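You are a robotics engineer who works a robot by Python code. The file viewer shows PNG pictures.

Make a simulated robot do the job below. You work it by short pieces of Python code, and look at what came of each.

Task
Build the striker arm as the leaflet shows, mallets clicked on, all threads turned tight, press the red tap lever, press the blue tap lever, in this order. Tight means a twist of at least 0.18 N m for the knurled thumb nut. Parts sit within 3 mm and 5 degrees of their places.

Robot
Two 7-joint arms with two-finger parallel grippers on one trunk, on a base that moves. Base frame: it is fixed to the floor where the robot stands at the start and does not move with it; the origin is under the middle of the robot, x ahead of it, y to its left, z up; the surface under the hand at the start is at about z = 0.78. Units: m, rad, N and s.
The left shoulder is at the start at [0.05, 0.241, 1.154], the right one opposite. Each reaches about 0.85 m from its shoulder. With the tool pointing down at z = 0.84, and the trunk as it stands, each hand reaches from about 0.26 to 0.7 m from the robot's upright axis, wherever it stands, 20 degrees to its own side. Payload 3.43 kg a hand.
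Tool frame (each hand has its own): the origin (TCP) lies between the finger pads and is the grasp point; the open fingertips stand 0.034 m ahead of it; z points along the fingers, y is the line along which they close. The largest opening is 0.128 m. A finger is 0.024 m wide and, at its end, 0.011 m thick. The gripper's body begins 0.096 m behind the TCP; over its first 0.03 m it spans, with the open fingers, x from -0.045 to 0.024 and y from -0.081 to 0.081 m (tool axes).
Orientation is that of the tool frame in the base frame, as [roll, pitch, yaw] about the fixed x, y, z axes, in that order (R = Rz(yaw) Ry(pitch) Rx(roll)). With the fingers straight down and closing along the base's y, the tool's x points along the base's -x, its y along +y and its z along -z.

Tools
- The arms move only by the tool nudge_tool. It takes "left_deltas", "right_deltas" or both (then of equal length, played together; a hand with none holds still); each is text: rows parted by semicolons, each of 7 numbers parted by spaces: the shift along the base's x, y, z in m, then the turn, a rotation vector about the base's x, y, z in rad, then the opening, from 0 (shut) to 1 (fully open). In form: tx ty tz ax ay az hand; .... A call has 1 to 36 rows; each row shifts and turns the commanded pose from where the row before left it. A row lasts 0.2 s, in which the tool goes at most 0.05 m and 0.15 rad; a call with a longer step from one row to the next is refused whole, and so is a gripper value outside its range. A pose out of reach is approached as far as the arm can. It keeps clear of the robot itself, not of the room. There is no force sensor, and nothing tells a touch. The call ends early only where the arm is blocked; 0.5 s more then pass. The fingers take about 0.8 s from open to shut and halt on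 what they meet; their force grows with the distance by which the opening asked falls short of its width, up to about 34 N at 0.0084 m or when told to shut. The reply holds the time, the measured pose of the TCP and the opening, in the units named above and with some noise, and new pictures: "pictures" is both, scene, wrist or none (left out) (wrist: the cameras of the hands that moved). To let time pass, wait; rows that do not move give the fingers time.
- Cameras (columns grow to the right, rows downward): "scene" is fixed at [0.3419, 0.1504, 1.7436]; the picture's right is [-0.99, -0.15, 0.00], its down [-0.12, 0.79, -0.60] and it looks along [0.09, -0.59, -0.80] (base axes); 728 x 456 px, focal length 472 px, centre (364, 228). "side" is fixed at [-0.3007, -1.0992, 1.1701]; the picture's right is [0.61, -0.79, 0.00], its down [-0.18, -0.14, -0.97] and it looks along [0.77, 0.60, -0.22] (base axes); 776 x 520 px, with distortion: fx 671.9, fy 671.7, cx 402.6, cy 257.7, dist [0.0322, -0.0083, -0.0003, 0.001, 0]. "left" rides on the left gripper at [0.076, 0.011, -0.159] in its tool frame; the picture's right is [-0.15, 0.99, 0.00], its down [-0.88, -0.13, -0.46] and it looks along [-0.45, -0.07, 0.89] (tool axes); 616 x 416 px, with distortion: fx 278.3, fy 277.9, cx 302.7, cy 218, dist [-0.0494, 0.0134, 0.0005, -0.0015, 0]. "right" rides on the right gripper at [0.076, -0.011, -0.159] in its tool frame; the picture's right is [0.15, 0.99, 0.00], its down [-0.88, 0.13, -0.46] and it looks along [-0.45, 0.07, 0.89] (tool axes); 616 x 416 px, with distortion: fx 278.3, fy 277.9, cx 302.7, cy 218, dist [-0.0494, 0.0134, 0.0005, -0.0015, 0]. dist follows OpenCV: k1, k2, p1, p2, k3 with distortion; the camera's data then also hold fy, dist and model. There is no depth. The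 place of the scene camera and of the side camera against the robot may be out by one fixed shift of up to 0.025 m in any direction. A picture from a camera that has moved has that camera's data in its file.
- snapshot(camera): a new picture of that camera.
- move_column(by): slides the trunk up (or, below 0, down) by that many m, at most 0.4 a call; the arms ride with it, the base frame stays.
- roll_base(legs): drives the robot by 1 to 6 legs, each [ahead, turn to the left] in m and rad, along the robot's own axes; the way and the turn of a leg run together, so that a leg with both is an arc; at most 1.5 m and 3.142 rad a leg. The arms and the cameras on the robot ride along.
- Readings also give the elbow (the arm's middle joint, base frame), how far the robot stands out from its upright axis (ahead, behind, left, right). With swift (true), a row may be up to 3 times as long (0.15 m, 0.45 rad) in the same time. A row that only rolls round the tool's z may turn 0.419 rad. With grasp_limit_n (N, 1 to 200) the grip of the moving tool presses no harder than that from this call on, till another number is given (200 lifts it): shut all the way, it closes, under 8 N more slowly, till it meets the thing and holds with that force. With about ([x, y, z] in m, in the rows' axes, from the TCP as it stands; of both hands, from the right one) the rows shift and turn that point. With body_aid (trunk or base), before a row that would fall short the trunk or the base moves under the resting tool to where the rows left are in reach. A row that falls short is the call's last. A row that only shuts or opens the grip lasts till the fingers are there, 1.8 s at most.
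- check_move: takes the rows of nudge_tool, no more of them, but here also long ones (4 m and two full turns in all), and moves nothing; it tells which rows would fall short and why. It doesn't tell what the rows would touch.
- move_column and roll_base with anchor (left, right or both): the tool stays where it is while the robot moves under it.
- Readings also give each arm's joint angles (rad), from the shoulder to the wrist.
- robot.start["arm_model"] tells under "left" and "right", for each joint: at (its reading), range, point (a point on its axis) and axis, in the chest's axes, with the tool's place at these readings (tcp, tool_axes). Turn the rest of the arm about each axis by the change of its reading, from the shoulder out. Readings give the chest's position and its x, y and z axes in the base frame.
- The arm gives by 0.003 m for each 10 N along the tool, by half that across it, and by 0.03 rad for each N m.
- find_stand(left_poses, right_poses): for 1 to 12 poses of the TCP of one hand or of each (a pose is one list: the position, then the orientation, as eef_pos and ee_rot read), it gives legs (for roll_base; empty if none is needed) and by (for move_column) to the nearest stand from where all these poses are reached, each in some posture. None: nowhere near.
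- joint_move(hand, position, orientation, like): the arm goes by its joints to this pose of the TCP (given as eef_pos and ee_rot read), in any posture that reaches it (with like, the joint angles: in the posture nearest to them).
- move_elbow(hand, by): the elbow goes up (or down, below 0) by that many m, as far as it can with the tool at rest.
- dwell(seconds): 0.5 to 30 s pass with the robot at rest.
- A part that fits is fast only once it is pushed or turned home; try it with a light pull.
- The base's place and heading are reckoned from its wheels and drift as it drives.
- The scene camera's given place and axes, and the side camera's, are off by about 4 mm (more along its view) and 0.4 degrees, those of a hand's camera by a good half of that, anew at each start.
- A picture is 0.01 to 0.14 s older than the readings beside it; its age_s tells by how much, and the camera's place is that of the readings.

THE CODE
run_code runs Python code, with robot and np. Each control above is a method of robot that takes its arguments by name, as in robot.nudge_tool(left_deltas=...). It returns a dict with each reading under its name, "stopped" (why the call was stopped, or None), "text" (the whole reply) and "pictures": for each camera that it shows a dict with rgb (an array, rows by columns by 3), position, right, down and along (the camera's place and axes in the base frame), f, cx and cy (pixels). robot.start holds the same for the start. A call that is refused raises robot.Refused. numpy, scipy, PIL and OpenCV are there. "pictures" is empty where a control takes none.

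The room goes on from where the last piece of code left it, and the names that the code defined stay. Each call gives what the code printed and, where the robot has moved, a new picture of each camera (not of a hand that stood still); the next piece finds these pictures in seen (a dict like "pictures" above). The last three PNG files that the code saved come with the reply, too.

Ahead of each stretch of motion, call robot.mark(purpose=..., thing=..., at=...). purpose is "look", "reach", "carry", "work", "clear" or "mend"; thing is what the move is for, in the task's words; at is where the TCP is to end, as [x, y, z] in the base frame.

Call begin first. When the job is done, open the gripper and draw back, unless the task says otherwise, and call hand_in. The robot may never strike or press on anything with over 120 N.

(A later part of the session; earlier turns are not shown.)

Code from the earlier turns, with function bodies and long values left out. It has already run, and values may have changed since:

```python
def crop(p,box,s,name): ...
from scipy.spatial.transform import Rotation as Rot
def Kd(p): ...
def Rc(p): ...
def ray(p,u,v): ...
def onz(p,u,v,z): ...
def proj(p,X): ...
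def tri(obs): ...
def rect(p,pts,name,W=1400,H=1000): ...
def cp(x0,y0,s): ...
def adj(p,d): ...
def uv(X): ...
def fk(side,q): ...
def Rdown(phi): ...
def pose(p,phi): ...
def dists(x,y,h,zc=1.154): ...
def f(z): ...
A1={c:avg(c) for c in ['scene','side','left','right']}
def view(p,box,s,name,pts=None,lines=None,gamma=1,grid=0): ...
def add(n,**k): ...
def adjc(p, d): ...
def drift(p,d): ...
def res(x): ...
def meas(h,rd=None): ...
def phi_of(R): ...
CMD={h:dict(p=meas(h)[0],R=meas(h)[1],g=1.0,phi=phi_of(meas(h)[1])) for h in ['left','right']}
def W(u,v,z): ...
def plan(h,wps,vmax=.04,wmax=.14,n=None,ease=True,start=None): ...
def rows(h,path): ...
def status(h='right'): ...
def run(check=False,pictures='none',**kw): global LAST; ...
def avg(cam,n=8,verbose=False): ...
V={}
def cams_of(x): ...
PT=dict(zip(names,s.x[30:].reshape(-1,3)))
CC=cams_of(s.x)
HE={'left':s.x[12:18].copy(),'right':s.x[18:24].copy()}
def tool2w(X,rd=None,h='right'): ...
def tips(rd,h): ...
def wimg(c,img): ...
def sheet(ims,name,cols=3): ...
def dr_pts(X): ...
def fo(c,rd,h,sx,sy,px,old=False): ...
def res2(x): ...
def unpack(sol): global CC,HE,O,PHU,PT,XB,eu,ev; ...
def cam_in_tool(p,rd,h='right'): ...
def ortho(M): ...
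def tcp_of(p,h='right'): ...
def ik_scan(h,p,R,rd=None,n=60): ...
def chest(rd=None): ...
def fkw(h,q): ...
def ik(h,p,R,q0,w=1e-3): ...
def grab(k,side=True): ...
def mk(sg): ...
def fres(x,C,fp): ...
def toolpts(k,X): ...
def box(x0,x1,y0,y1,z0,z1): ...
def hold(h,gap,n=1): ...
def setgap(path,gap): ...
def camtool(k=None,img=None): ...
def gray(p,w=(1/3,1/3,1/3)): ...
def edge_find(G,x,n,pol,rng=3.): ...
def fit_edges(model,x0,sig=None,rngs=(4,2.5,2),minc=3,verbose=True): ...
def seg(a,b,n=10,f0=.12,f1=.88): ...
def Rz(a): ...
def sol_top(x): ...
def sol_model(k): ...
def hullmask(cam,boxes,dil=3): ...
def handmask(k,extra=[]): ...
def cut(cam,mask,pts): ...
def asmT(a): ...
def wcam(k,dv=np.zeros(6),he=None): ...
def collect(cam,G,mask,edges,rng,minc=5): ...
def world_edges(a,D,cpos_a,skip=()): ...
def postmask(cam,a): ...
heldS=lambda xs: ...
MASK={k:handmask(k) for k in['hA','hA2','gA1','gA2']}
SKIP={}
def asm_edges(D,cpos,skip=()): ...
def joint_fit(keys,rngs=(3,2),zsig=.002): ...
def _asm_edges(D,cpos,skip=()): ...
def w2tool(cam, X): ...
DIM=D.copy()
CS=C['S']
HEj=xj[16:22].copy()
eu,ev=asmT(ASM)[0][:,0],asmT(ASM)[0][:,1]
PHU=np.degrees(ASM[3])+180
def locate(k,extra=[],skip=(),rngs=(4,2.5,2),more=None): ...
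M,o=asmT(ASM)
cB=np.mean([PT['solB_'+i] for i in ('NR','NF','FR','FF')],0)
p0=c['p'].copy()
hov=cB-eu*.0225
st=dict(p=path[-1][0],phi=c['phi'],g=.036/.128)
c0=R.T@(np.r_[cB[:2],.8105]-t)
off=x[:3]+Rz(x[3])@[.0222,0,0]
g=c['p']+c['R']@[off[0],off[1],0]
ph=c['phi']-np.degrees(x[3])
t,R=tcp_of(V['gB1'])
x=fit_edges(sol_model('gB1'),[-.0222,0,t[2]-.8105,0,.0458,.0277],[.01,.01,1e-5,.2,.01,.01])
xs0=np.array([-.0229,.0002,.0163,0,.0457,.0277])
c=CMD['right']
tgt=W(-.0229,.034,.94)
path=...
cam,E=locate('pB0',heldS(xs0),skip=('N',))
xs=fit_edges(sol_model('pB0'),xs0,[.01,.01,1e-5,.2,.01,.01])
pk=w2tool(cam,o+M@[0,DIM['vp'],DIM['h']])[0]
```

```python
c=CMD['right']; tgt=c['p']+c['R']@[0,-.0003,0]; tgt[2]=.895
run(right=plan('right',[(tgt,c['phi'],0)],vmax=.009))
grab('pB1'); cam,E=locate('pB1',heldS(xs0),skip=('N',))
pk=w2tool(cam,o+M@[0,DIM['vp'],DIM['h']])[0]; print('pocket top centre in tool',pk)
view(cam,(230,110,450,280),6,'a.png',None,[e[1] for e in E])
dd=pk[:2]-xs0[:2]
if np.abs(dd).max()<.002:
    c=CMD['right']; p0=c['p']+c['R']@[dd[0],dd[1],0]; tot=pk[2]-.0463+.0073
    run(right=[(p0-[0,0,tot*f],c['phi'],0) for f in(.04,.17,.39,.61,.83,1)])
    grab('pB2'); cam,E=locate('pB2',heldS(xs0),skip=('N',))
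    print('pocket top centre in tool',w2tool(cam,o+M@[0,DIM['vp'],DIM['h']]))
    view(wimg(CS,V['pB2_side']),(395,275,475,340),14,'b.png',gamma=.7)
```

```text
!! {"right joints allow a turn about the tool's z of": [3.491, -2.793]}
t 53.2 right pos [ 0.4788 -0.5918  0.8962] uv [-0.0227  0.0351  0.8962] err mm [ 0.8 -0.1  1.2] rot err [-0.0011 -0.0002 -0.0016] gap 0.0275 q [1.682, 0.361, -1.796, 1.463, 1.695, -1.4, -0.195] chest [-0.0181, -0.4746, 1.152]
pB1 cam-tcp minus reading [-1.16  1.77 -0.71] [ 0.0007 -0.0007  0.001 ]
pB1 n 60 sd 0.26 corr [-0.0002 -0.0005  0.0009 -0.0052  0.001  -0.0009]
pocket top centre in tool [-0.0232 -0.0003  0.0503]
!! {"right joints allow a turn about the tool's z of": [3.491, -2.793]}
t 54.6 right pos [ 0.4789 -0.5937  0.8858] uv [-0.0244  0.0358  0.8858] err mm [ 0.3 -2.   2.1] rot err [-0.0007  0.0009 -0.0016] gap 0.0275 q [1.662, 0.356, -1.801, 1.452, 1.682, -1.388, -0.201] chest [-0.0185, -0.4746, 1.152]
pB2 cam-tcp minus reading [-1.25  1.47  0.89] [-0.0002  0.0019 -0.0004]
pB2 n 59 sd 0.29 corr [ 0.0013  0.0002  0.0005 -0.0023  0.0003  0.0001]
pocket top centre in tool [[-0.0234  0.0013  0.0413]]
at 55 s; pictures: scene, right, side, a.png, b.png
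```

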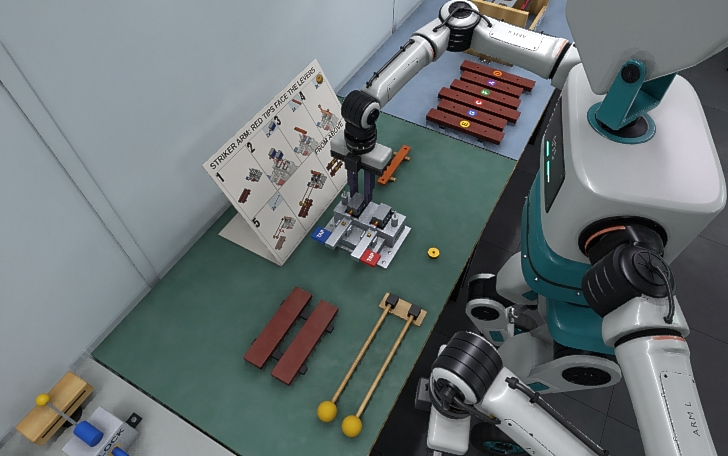

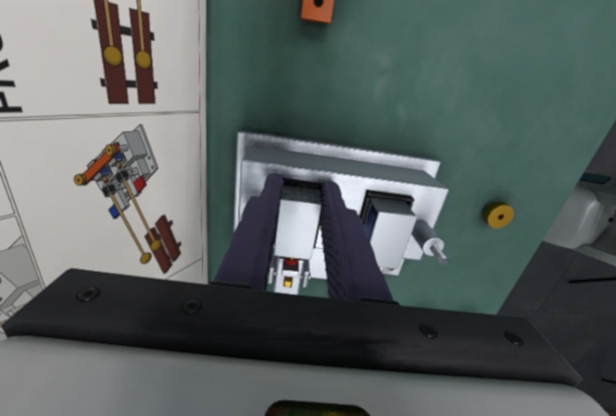

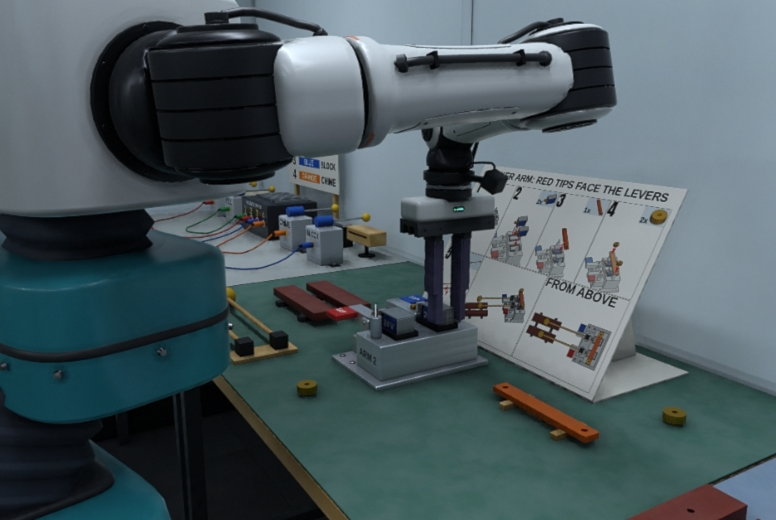

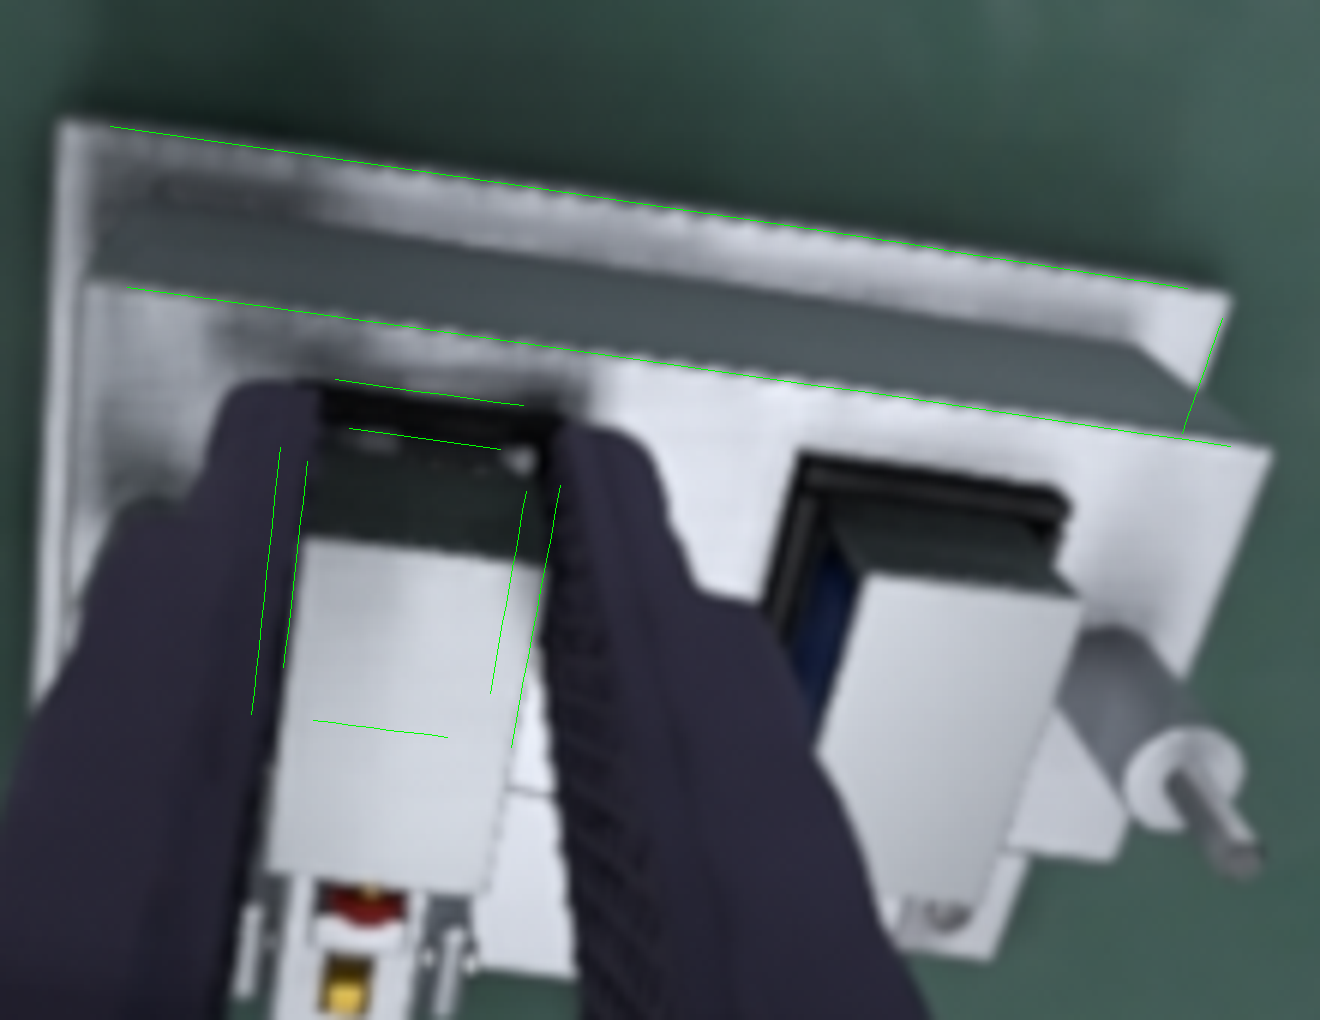

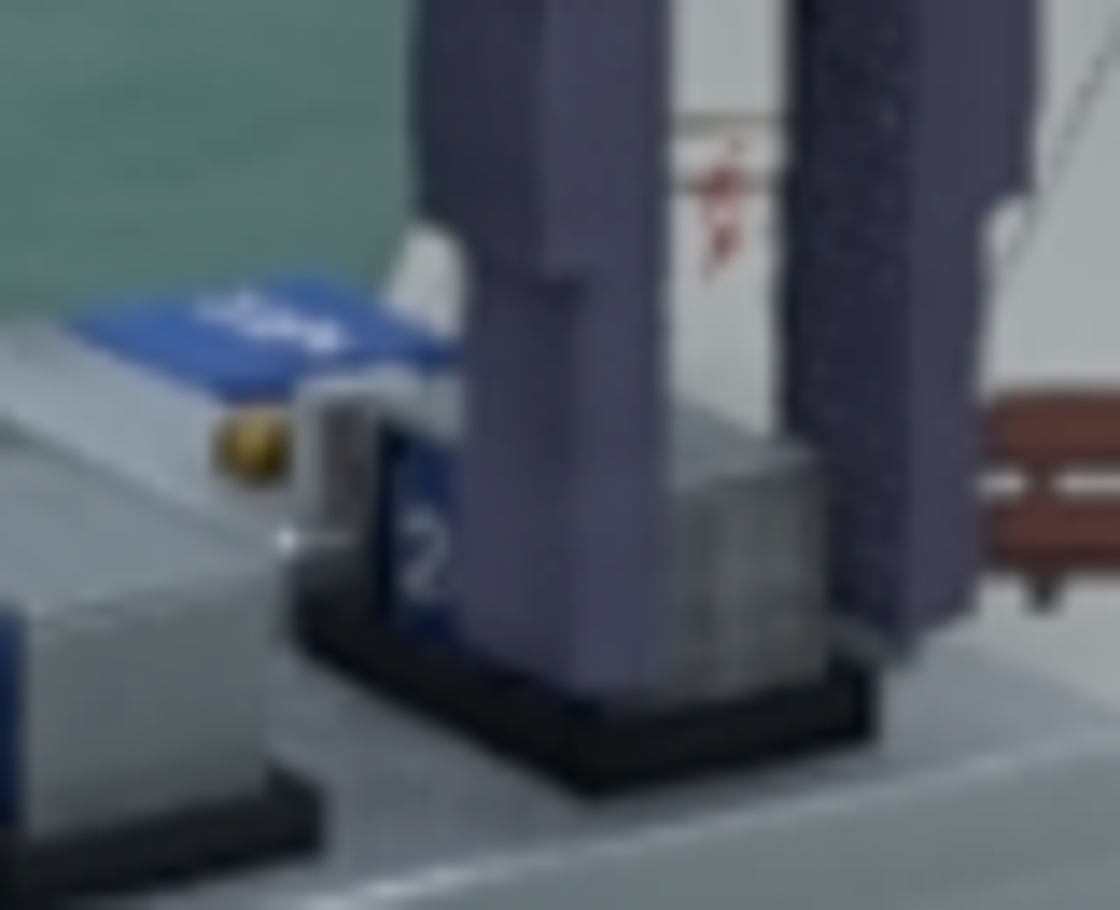

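```python
c=CMD['right']; p0=c['p']+c['R']@[0,.0008,.0008]
run(right=[(p0,c['phi'],0)])
robot.mark(purpose='clear',thing='second solenoid',at=list(map(float,p0-eu*.008+[0,0,.038])))
run(right=[(p0,c['phi'],.036/.128)])
cb=(PT['barN']+PT['barF'])/2; print(uv(cb))
hov=cb.copy(); hov[2]=.855
path=[(p0+[0,0,dz]-eu*du,c['phi'],.036/.128) for dz,du in[(.006,0),(.015,.001),(.026,.003),(.038,.008)]]
st=dict(p=path[-1][0],phi=c['phi'],g=.036/.128)
path+=setgap(plan('right',[(W(-.075,.035,.93),PHU,.046),(W(-.19,.039,.895),PHU,.046),(hov,PHU,.046)],vmax=.03,start=st),.046)
robot.mark(purpose='reach',thing='clamp bar',at=[float(hov[0]),float(hov[1]),.82])
run(right=path)
p=grab('gC0')
view(p,(230,50,390,300),4.5,'a.png',np.array([PT['barN'],PT['barF']]))
view(V['gC0_side'],(340,280,490,400),8,'b.png',gamma=.7)
view(A1['side'],(485,375,605,455),10,'c.png',gamma=.6)
```

```text
!! {"right joints allow a turn about the tool's z of": [3.142, -2.793]}
t 55.3 right pos [ 0.4787 -0.5939  0.8855] uv [-0.0247  0.0357  0.8855] err mm [ 0.9 -2.5  2.6] rot err [ 0.0037 -0.0042 -0.0006] gap 0.0275 q [1.676, 0.356, -1.834, 1.459, 1.696, -1.356, -0.197] chest [-0.0176, -0.4748, 1.1555]
!! {"right joints allow a turn about the tool's z of": [3.142, -2.793]}
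t 56.0 right pos [ 0.4778 -0.5926  0.8832] uv [-0.0238  0.0344  0.8832] err mm [-0.  -1.2  0.3] rot err [ 0.0037 -0.0042 -0.0006] gap 0.0365 q [1.674, 0.358, -1.834, 1.461, 1.693, -1.353, -0.197] chest [-0.0171, -0.4746, 1.1551]
[-0.2168  0.0401  0.797 ]
!! {"right joints allow a turn about the tool's z of": [3.316, -2.443]}
t 59.8 right pos [ 0.4158 -0.7728  0.8549] uv [-0.2142  0.0415  0.8549] err mm [ 2.3  1.9 -0.1] rot err [ 0.0047  0.001  -0.0026] gap 0.0466 q [1.642, 0.925, -1.871, 1.801, 1.559, -1.323, -0.403] chest [-0.0182, -0.4748, 1.1567]
gC0 cam-tcp minus reading [-0.45  0.47 -0.21] [-0.0019 -0.0001  0.0021]
at 60 s; pictures: scene, right, side, a.png, b.png, c.png
```

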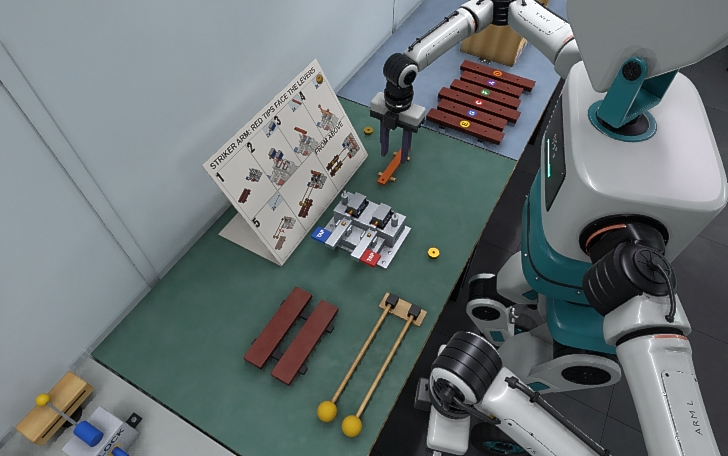

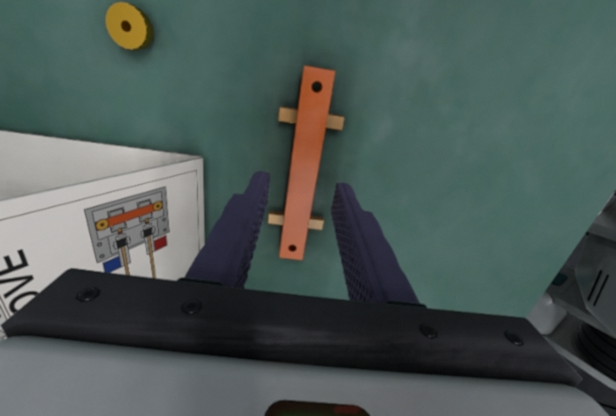

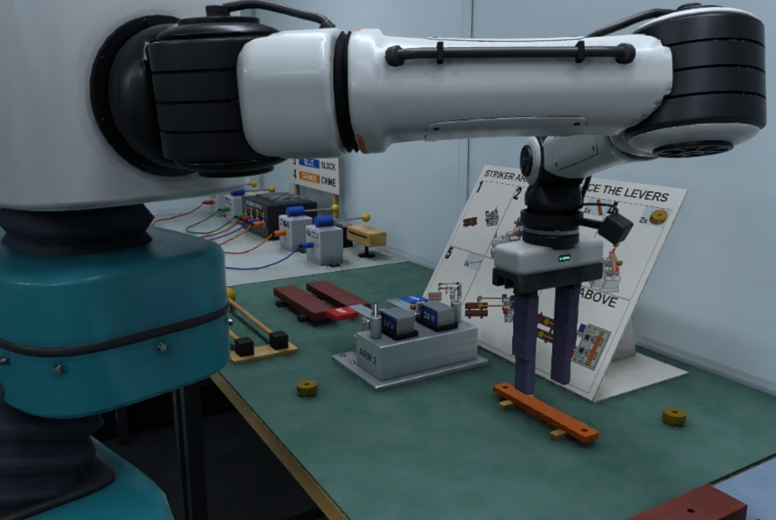

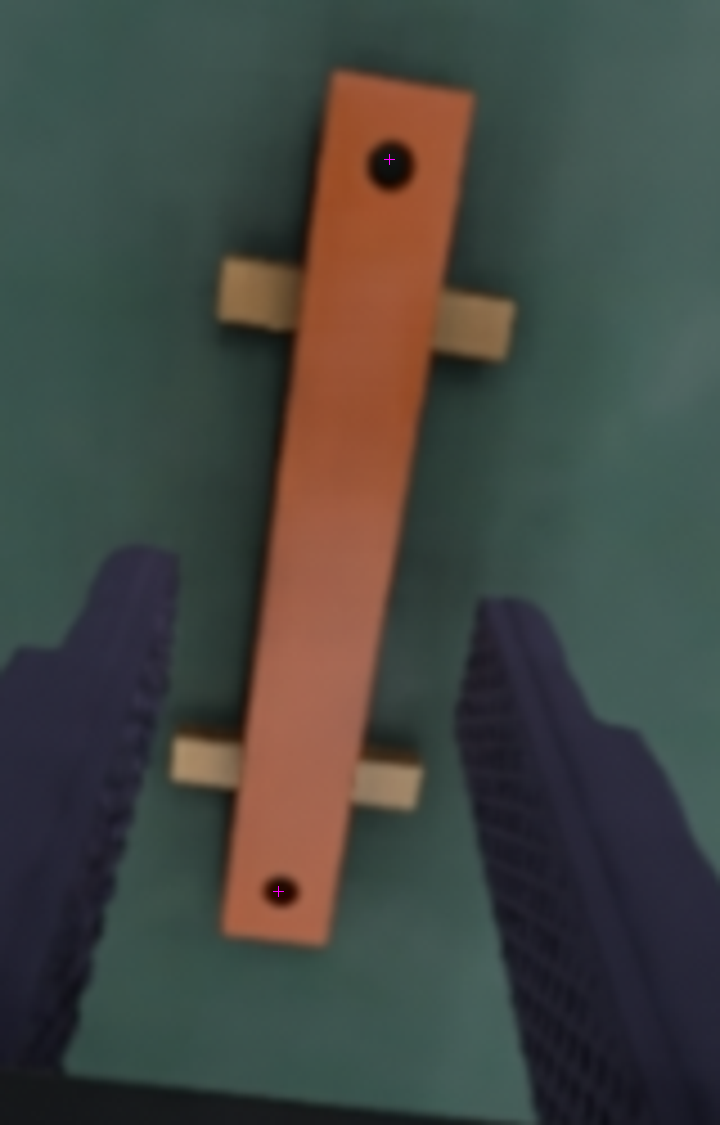

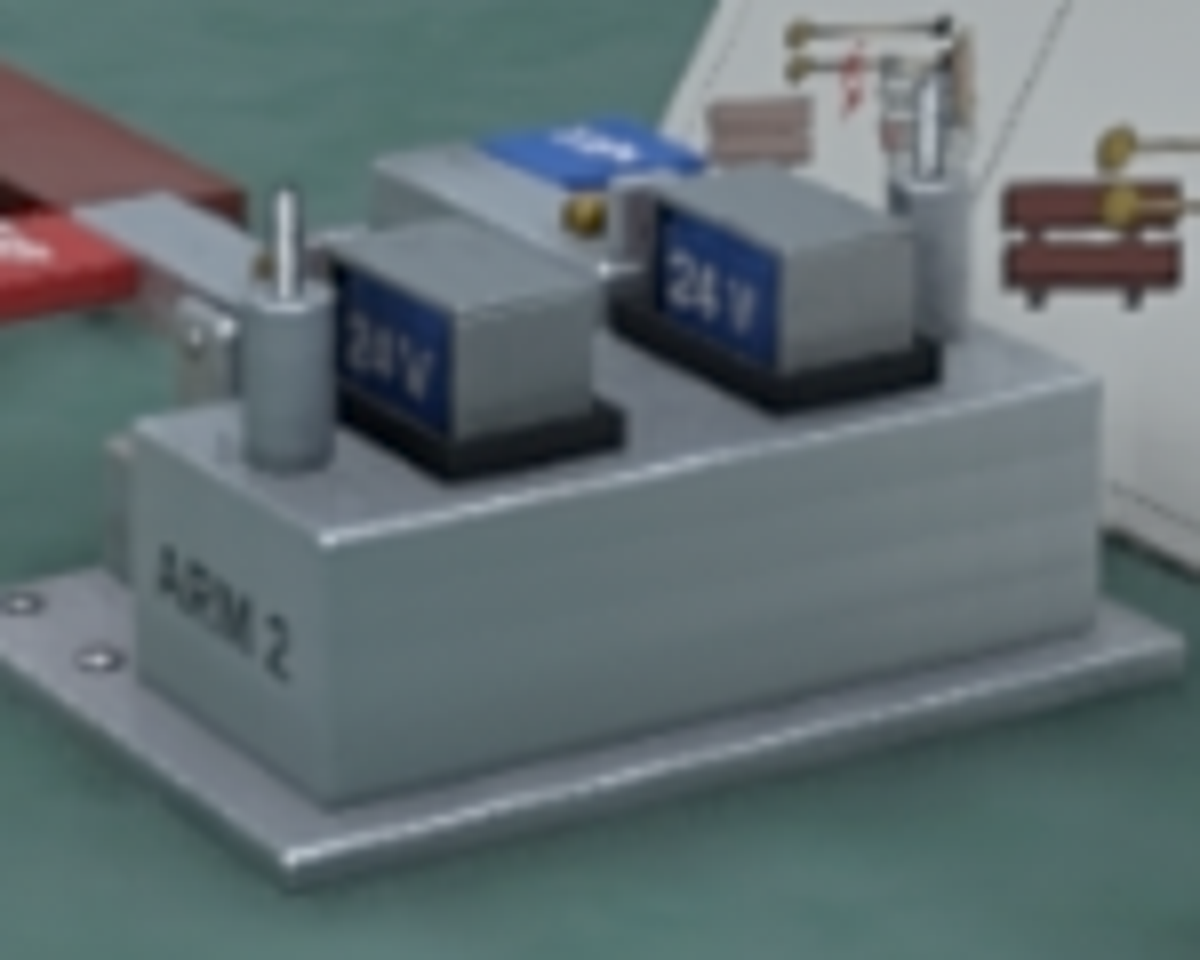

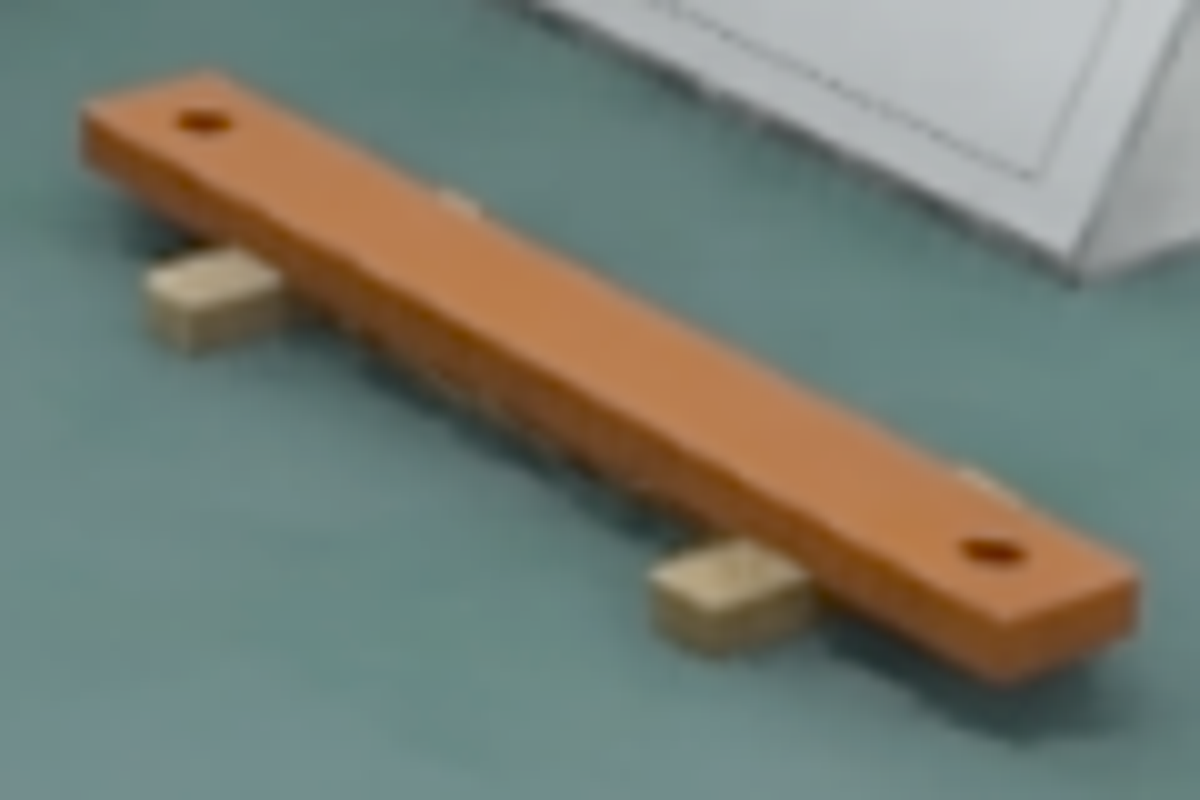

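```python
def circ(c,r,n=20,a0=0,a1=2*np.pi,cw=1):
    th=np.linspace(a0,a1,n,endpoint=(a1-a0<6.2))*cw; return np.c_[c[0]+r*np.cos(th),c[1]+r*np.sin(th),0*th+c[2]]
def barT(x): return Rot.from_rotvec([0,x[4],0]).as_matrix()@Rz(x[3])
def bar_model(k,mid=True):
    cam=camtool(k); G=gray(cam,(1,-.5,-.5)); G2=gray(cam,(1,0,0))
    def m(x): # centre xyz, yaw, pitch, L, W, hole half pitch, hole r
        T=lambda p:np.array(p)@barT(x).T+x[:3]; L_,W_=x[5]/2,x[6]/2; E=[]
        E.append((cam,G2,T(seg([L_,-W_,0],[L_,W_,0],6,.2,.8)),1))
        E.append((cam,G,T(seg([-L_,W_,0],[-L_,-W_,0],6,.2,.8)),1))
        for a_,b_ in ([(.078,.052),(.036,.018)]+([(.015,-.036),(-.055,-.078)] if mid else [])):
            E.append((cam,G,T(seg([a_,W_,0],[b_,W_,0],6,0,1)),1)); E.append((cam,G,T(seg([b_,-W_,0],[a_,-W_,0],6,0,1)),1))
        for s_ in(1,-1): E.append((cam,G2,T(circ([s_*x[7],0,0],x[8],16,cw=-1)),1))
        return E
    return m
t,R=tcp_of(V['gC0']); c0=R.T@(cb-t); d_=R.T@(PT['barF']-PT['barN'])
xb=fit_edges(bar_model('gC0'),np.r_[c0,np.arctan2(d_[1],d_[0]),0,.16,.022,.068,.0035],[.01,.01,.003,.2,.005,.01,.01,1e-5,.002],rngs=(4,2.5,2)); print(xb,'world',t+R@xb[:3])
view(camtool('gC0'),(230,50,390,300),4.5,'a.png',None,[e[2] for e in bar_model('gC0')(xb)])
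```

```text
edges (n,mean,sd): [(6, -0.07, 0.08), (6, 0.12, 0.03), (6, -0.06, 0.09), (6, -0.14, 0.14), (6, -0.02, 0.07), (6, 0.09, 0.13), (6, 0.04, 0.1), (6, 0.1, 0.14), (6, -0.02, 0.05), (6, 0.02, 0.18), (16, -0.06, 0.07), (16, 0.11, 0.12)]
[ 0.0018  0.0011  0.0605 -0.0012 -0.0048  0.1602  0.0226  0.068   0.0034] world [ 0.4136 -0.7734  0.7942]
at 60 s; pictures: a.png
```

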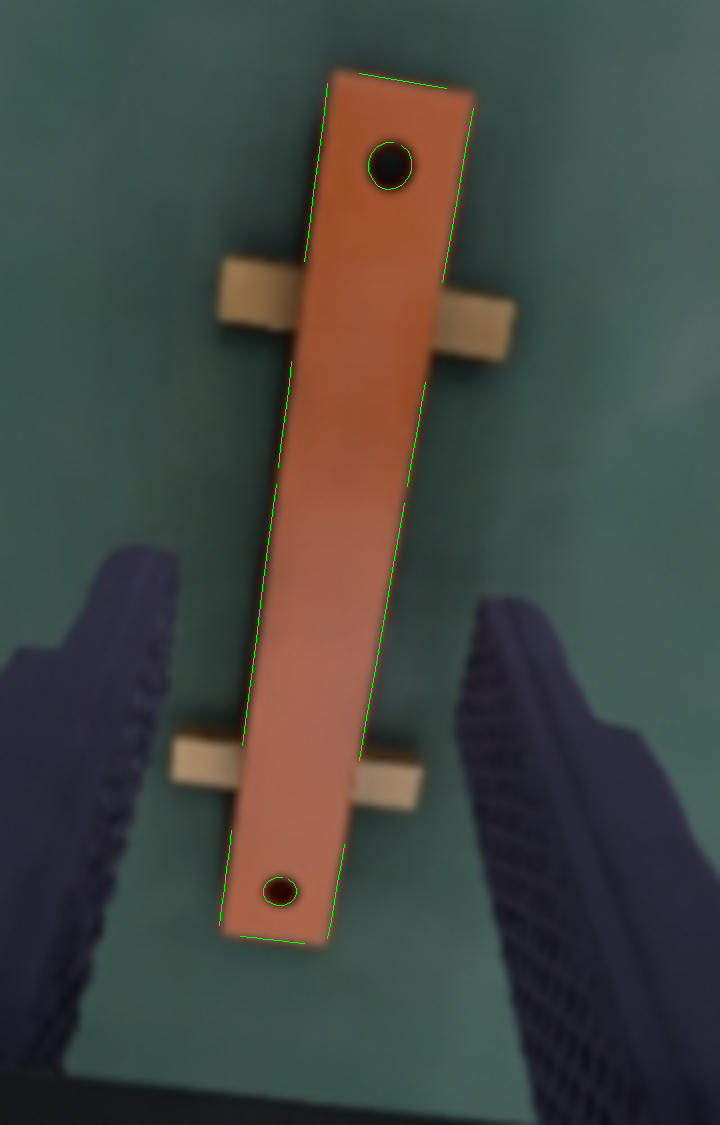

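```python
c=CMD['right']; g=c['p']+c['R']@[xb[0]*.6,xb[1]*.6,0]; g[2]=.819
run(right=plan('right',[(g,c['phi'],.046)],vmax=.008))
grab('gC1',False)
t,R=tcp_of(V['gC1']); x=xb.copy(); x[:3]=[0,0,t[2]-.7945]
x=fit_edges(bar_model('gC1'),x,[.01,.01,.003,.2,.005,.01,.01,1e-5,.002],rngs=(5,2.5,2)); print(x,t+R@x[:3])
if abs(x[1])<.003 and abs(x[0])<.004:
    run(right=hold('right',0)); p=grab('gC2',False)
    x[1]=0; xb=fit_edges(bar_model('gC2',False),x,[.01,.01,.003,.2,.005,.01,.01,1e-5,.002],rngs=(4,2.5,2)); print(xb)
    view(camtool('gC2'),(230,40,390,300),4.5,'a.png',None,[e[2] for e in bar_model('gC2',False)(xb)])
```

```text
!! {"right joints allow a turn about the tool's z of": [3.316, -2.618]}
t 61.5 right pos [ 0.413  -0.7742  0.8196] uv [-0.2165  0.0394  0.8196] err mm [0.4 1.3 0.6] rot err [ 0.0047  0.001  -0.0026] gap 0.0466 q [1.618, 0.909, -1.939, 1.785, 1.529, -1.241, -0.396] chest [-0.0179, -0.4745, 1.1519]
gC1 cam-tcp minus reading [-0.7   0.1  -0.27] [-0.0004 -0.0014  0.0015]
  edges (n,mean,sd): [(6, -0.03, 0.08), (6, 0.06, 0.04), (6, -0.03, 0.09), (6, -0.03, 0.05), (6, -0.04, 0.07), (6, -0.01, 0.06), (6, 0.01, 0.1), (6, 0.03, 0.2), (6, 0.02, 0.09), (6, 0.04, 0.16), (16, -0.07, 0.1), (16, 0.11, 0.07)]
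[ 0.     -0.0009  0.0246 -0.0006 -0.0061  0.16    0.0224  0.068   0.0034] [ 0.4132 -0.7743  0.7947]
!! {"right joints allow a turn about the tool's z of": [3.316, -2.618]}
t 62.5 right pos [ 0.4128 -0.7742  0.8196] uv [-0.2166  0.0392  0.8196] err mm [0.2 1.3 0.6] rot err [ 0.0047  0.001  -0.0026] gap 0.021 q [1.616, 0.909, -1.939, 1.785, 1.529, -1.241, -0.396] chest [-0.0179, -0.4745, 1.1519]
gC2 cam-tcp minus reading [-0.7   0.03 -0.26] [-0.0003 -0.0013  0.0014]
  edges (n,mean,sd): [(6, -0.04, 0.06), (6, 0.08, 0.05), (6, 0.04, 0.09), (6, -0.04, 0.11), (6, -0.1, 0.11), (6, 0.09, 0.07), (16, -0.1, 0.12), (16, 0.16, 0.08)]
[-0.0001  0.0002  0.0246 -0.0008 -0.0058  0.16    0.0224  0.068   0.0034]
at 63 s; pictures: scene, right, side, a.png
```

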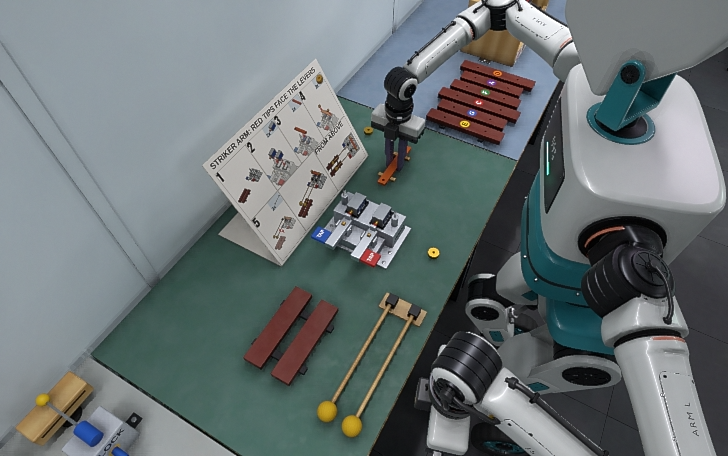

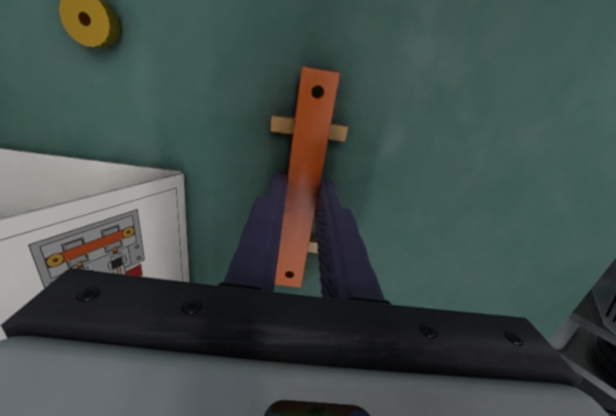

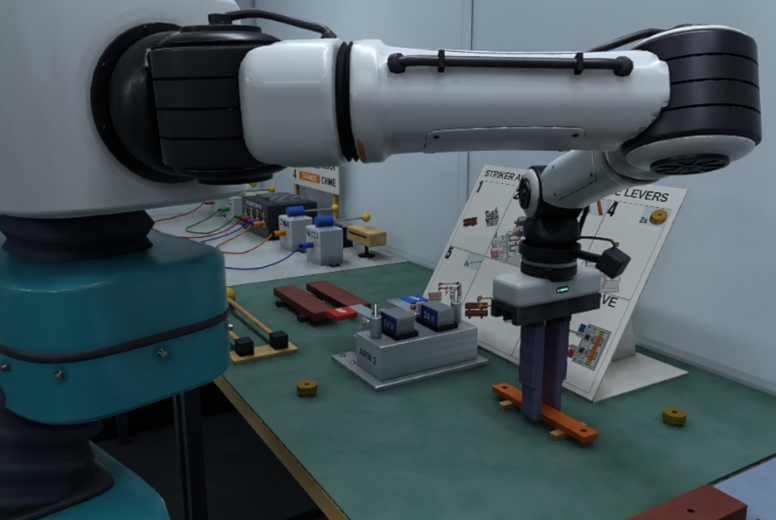

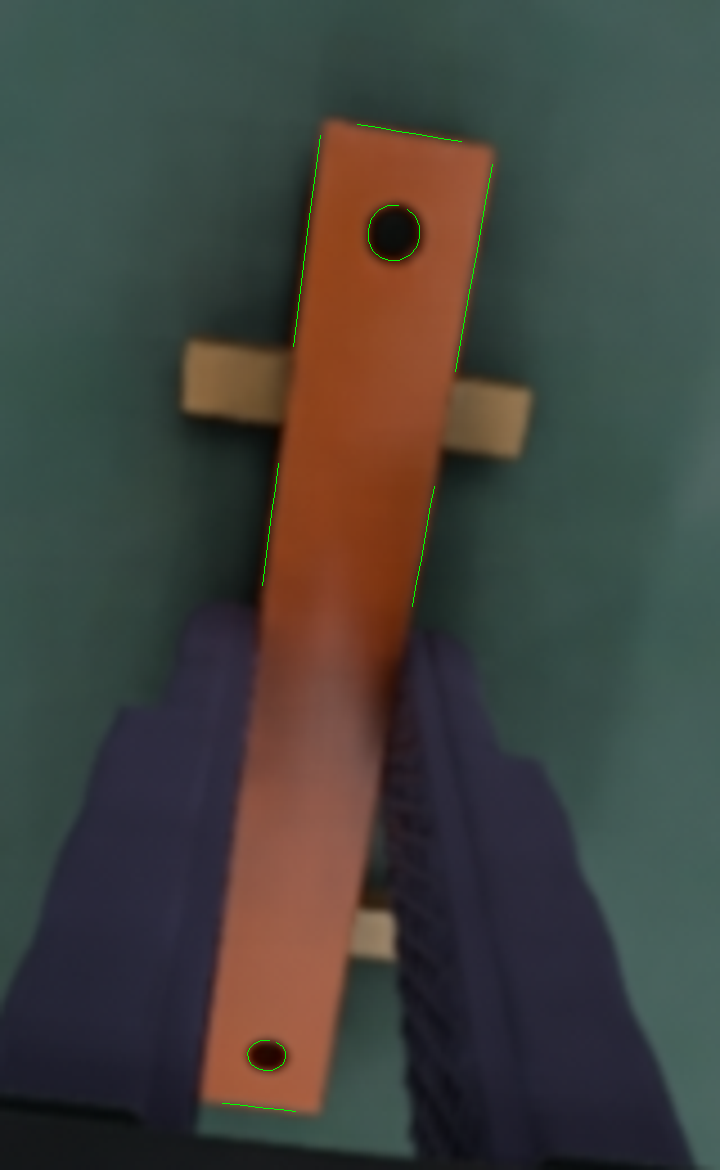

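```python
xb0=xb.copy(); c=CMD['right']; tgt=W(0,0,.932)
robot.mark(purpose='carry',thing='clamp bar',at=list(map(float,W(0,0,.902))))
path=plan('right',[(c['p']+[0,0,.05],PHU-5,0),(W(-.17,.025,.935),PHU-38,0),(W(-.03,.003,.95),PHU-84,0),(tgt,PHU-90,0)],vmax=.028)
print(len(path)); run(right=path)
p=grab('pC0')
xb=fit_edges(bar_model('pC0',False),xb0,[.01,.01,.003,.2,.005,.01,.01,1e-5,.002],rngs=(4,2.5,2)); print(xb)
view(p,(210,20,470,300),4.5,'a.png',np.array([PT['studN'],PT['studF']]))
view(V['pC0_side'],(350,250,490,360),9,'b.png',gamma=.7)
```

```text
15
!! {"right joints allow a turn about the tool's z of": [1.571, -4.363]}
t 66.0 right pos [ 0.4571 -0.5573  0.9315] uv [0.0017 0.0024 0.9315] err mm [ 2.8  0.7 -0.5] rot err [0.0041 0.0006 0.003 ] gap 0.021 q [1.789, 0.3, -1.824, 1.515, 1.796, -1.398, 1.461] chest [-0.0182, -0.4755, 1.1544]
pC0 cam-tcp minus reading [-1.58  0.67  0.66] [-0.0008  0.0005 -0.0005]
  edges (n,mean,sd): [(6, 0.06, 0.09), (6, -0.13, 0.04), (6, 0.02, 0.27), (6, -0.06, 0.18), (6, -0.02, 0.08), (6, 0.14, 0.09), (13, -0.13, 1.05), (16, 0.24, 0.52)]
[-0.0011 -0.      0.0226 -0.0028  0.039   0.1599  0.0211  0.068   0.0032]
at 66 s; pictures: scene, right, side, a.png, b.png
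```

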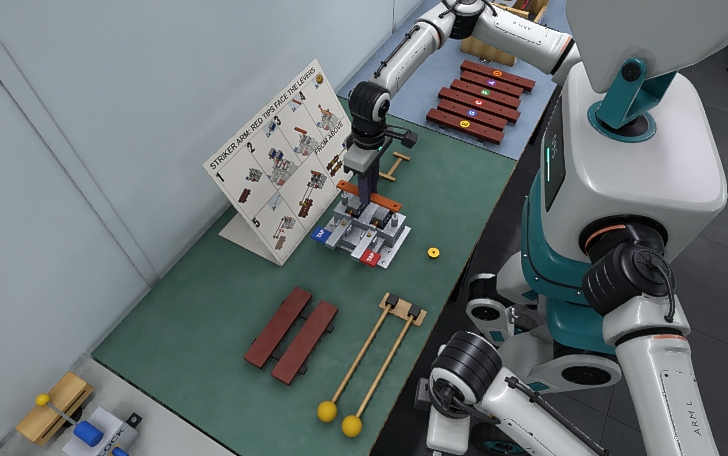

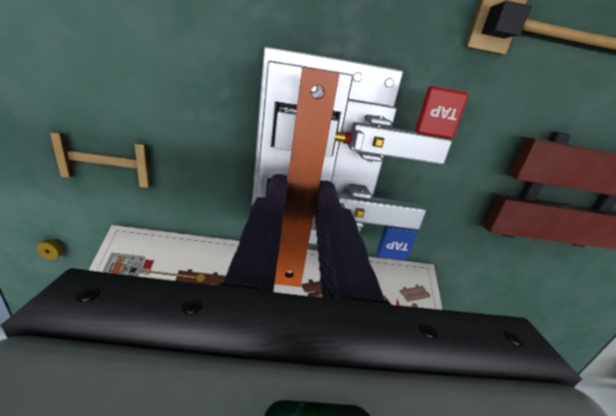

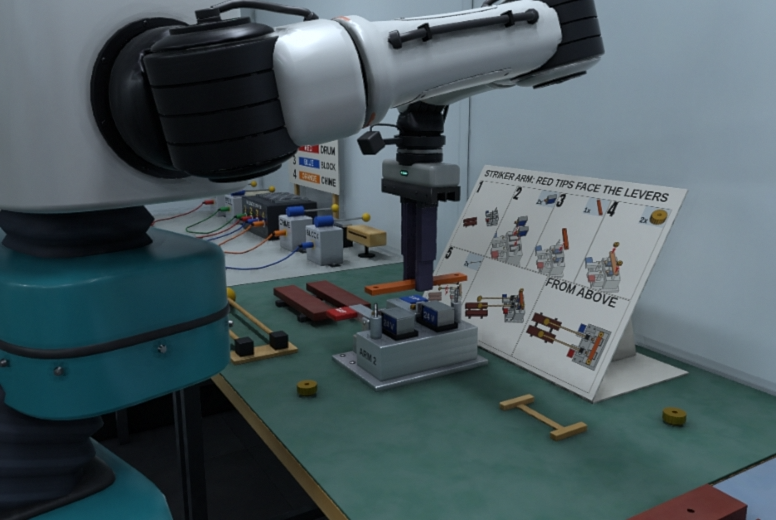

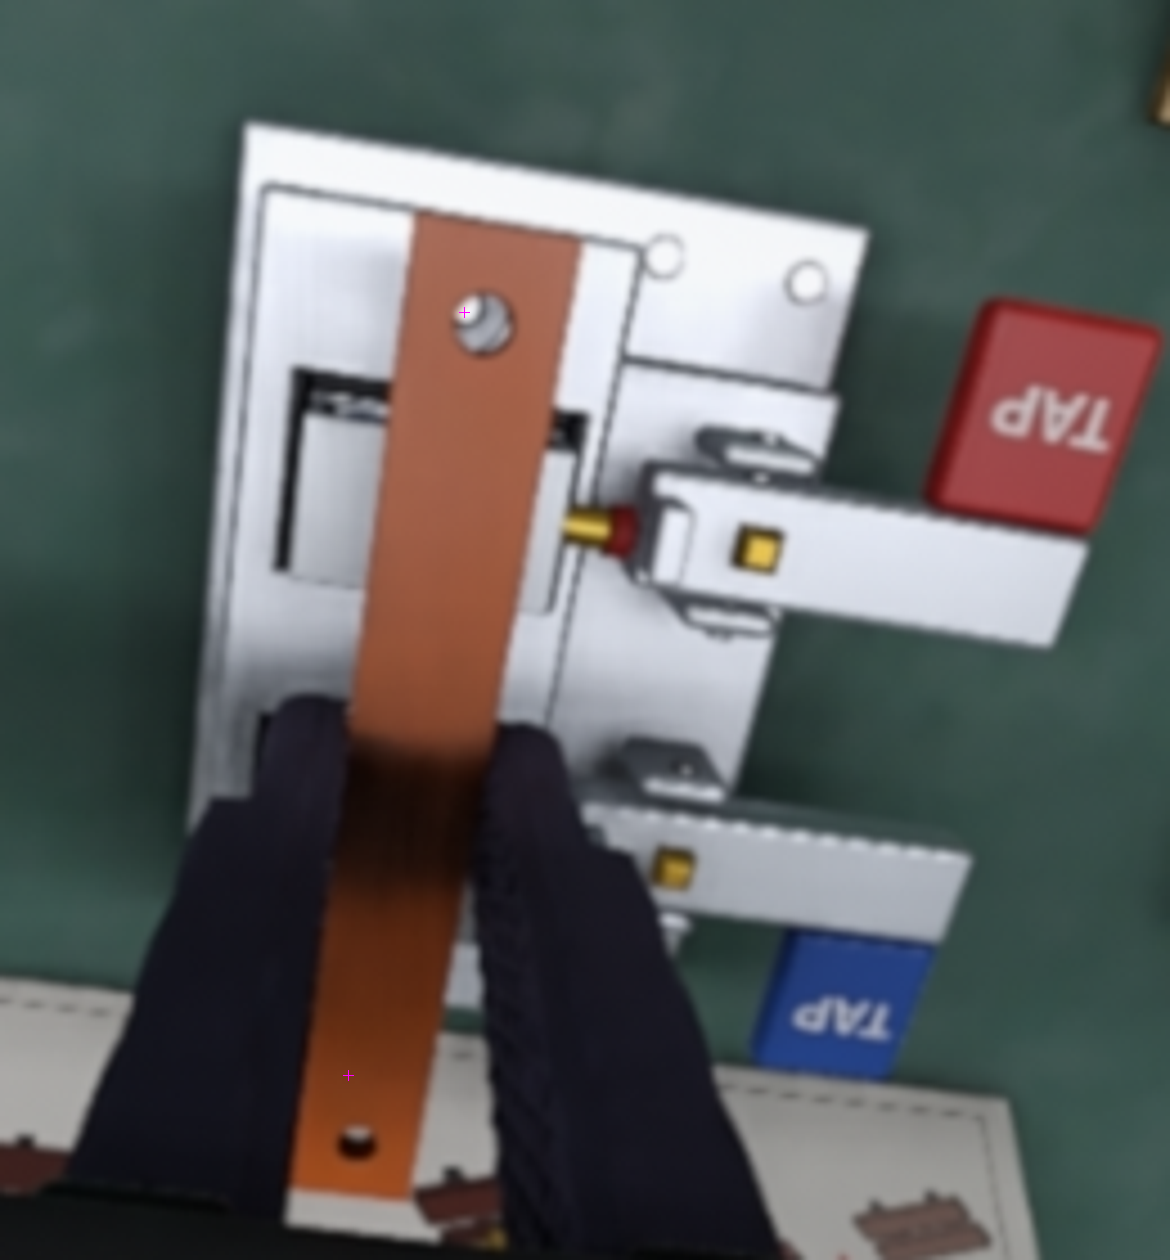

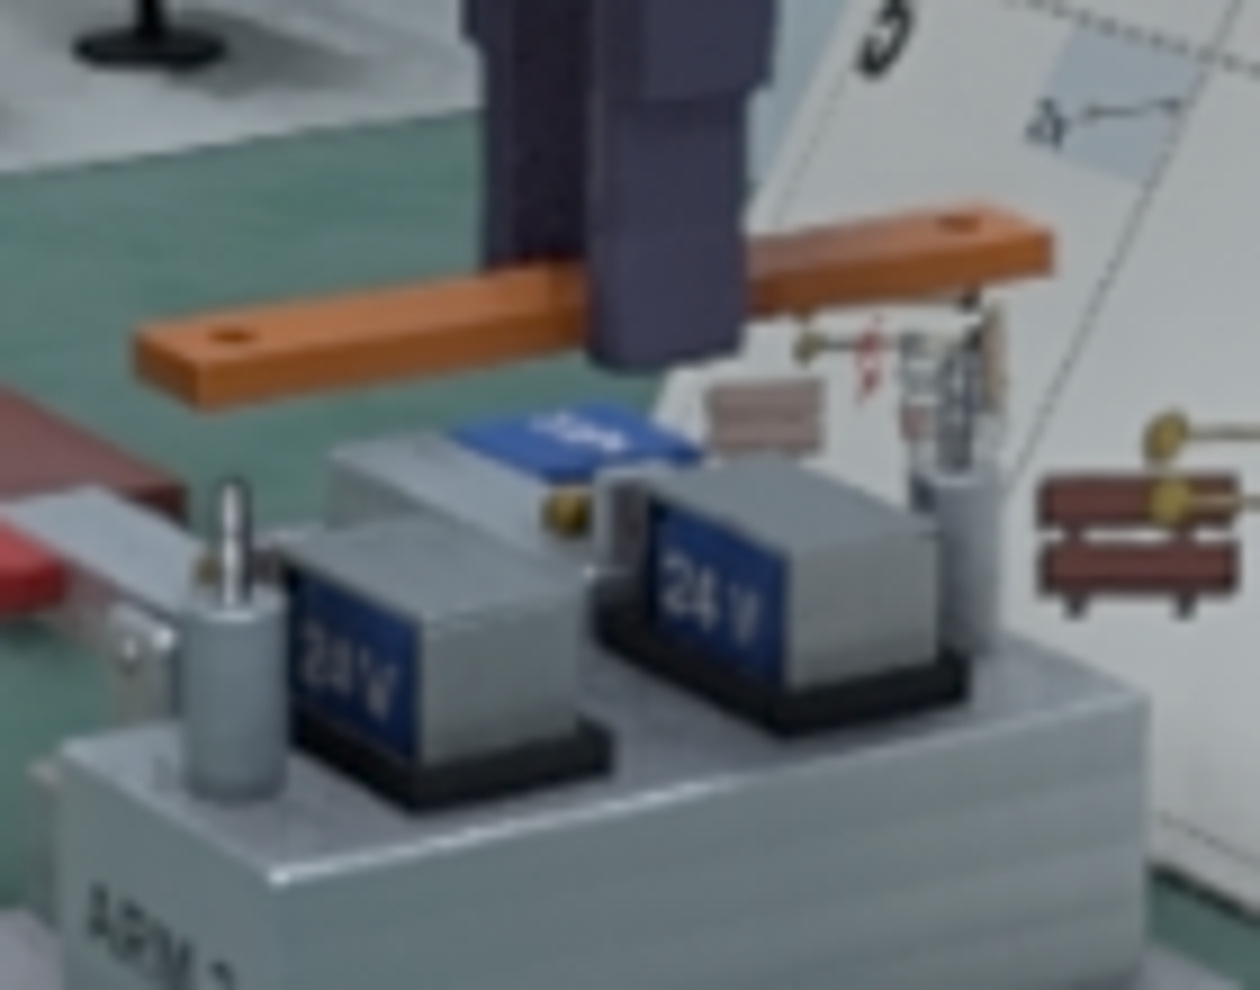

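```python
heldB=[box(-.081,.081,-.0115,.0115,.024,.033)]
MASK['pC0']=handmask('pC0',heldB)
_asm1=asm_edges
def asm_edges(D,cpos,skip=()):
    E=_asm1(D,cpos,[s_ for s_ in skip if s_ in('N','F')])
    if 'top' in skip:  # view from the robot's side, solenoids in
        E=[e for e in _asm1(D,cpos,()) if e[0] in('No0-1','No1-1')]
        E.append(('plrear',seg([D['upl'],-D['vpl'],D['zpl']],[D['upl'],0.0,D['zpl']],14,.05,.95),np.array([1.,0,0])))
        E.append(('plnear',seg([D['upl'],-D['vpl'],D['zpl']],[.087,-D['vpl'],D['zpl']],20,.05,.95),np.array([0,1.,0])))
    elif 'N' in skip:
        E=[e for e in E if e[0]!='plnear']+[e for e in _asm1(D,cpos,()) if e[0] in('No0-1','No11')]
        E.append(('plnear',seg([D['upl'],-D['vpl'],D['zpl']],[-.025,-D['vpl'],D['zpl']],5,.15,.9),np.array([0,1.,0])))
        E.append(('plfar',seg([D['upl'],D['vpl'],D['zpl']],[.02,D['vpl'],D['zpl']],10,.1,.9),np.array([0,-1.,0])))
    return E
SKIP['pC0']=('top',)
KEYS=['hA','hA2','gA1','gA2','pA0','pA1','pA2','pB0','pB1','pB2','pC0','S']
HE['right']=HEj.copy()
xj,(a,D,C)=joint_fit(KEYS,rngs=(4,2))
M,o=asmT(a)
feat=np.array([[0,-.068,.030],[0,-.068,.049],[0,.068,.030],[0,.068,.049],[.0625,-.034,.014],[.0625,.034,.014]])@M.T+o
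ims=[];BX=[]
for k,i in[('hA2',0),('gA1',0),('pB0',0),('pB1',0),('pC0',1),('pA0',2),('pA1',2),('pA2',2),('pC0',4),('pC0',5),('pA1',5),('pA1',4)]:
    px=proj(C[k],feat[i:i+(2 if i in(0,2) else 1)]).mean(0); bx=np.round(np.r_[px-20,px+20]); BX.append((k,bx[:2]))
    ims.append(view(C[k],bx,9,None,feat,[circ(feat[0],.008,30),circ(feat[2],.008,30)]))
sheet(ims,'a.png',4); print(BX)
```

```text
asm [ 0.4542 -0.5578  0.8387  1.2014] dims mm {'Lo': 27.67, 'Wo': 18.61, 'Li': 23.67, 'Wi': 14.72, 'h': 7.32, 'vp': 33.99, 'ub': -36.04, 'vb': 80.94, 'upl': -46.05, 'vpl': 93.53, 'zpl': -51.16, 'bias': 460.54}
HE [ 0.0012 -0.0005  0.0056 -0.0016  0.0005  0.003 ]
hA 29 0.1 [-0.0004  0.0008 -0.0004  0.0002  0.0001  0.0001]
hA2 79 0.12 [-0.0003  0.0001 -0.0001  0.0002 -0.     -0.0003]
gA1 65 0.32 [ 0.0008 -0.0007 -0.0001 -0.0002  0.0006  0.0007]
gA2 32 0.47 [ 0.0002 -0.0002  0.0006  0.0003  0.0005  0.0002]
pA0 149 0.23 [-0.0004  0.0002  0.0009  0.0014 -0.0003 -0.0007]
pA1 134 0.26 [ 0.0003 -0.0013 -0.0003  0.0001  0.0002 -0.0005]
pA2 128 0.27 [-0.0003 -0.0009 -0.0001 -0.0003  0.0003 -0.0008]
pB0 98 0.18 [0.0002 0.001  0.0005 0.0001 0.0001 0.0002]
pB1 80 0.22 [-0.0003 -0.0008  0.0003 -0.0012  0.0009  0.0001]
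pB2 78 0.23 [ 0.0005  0.0012 -0.0013 -0.0006  0.0002  0.0009]
pC0 44 0.06 [ 0.0005 -0.0001  0.0001 -0.     -0.0002 -0.    ]
S 100 0.24 [-0.0002  0.0002 -0.0001 -0.0001  0.0001  0.0005]
[('hA2', array([297.,  -0.])), ('gA1', array([347.,  -2.])), ('pB0', array([391., 199.])), ('pB1', array([412., 227.])), ('pC0', array([293.,  68.])), ('pA0', array([158., 165.])), ('pA1', array([131., 189.])), ('pA2', array([122., 197.])), ('pC0', array([359., 123.])), ('pC0', array([340., 195.])), ('pA1', array([191., 245.])), ('pA1', array([268., 254.]))]
at 66 s; pictures: a.png
```

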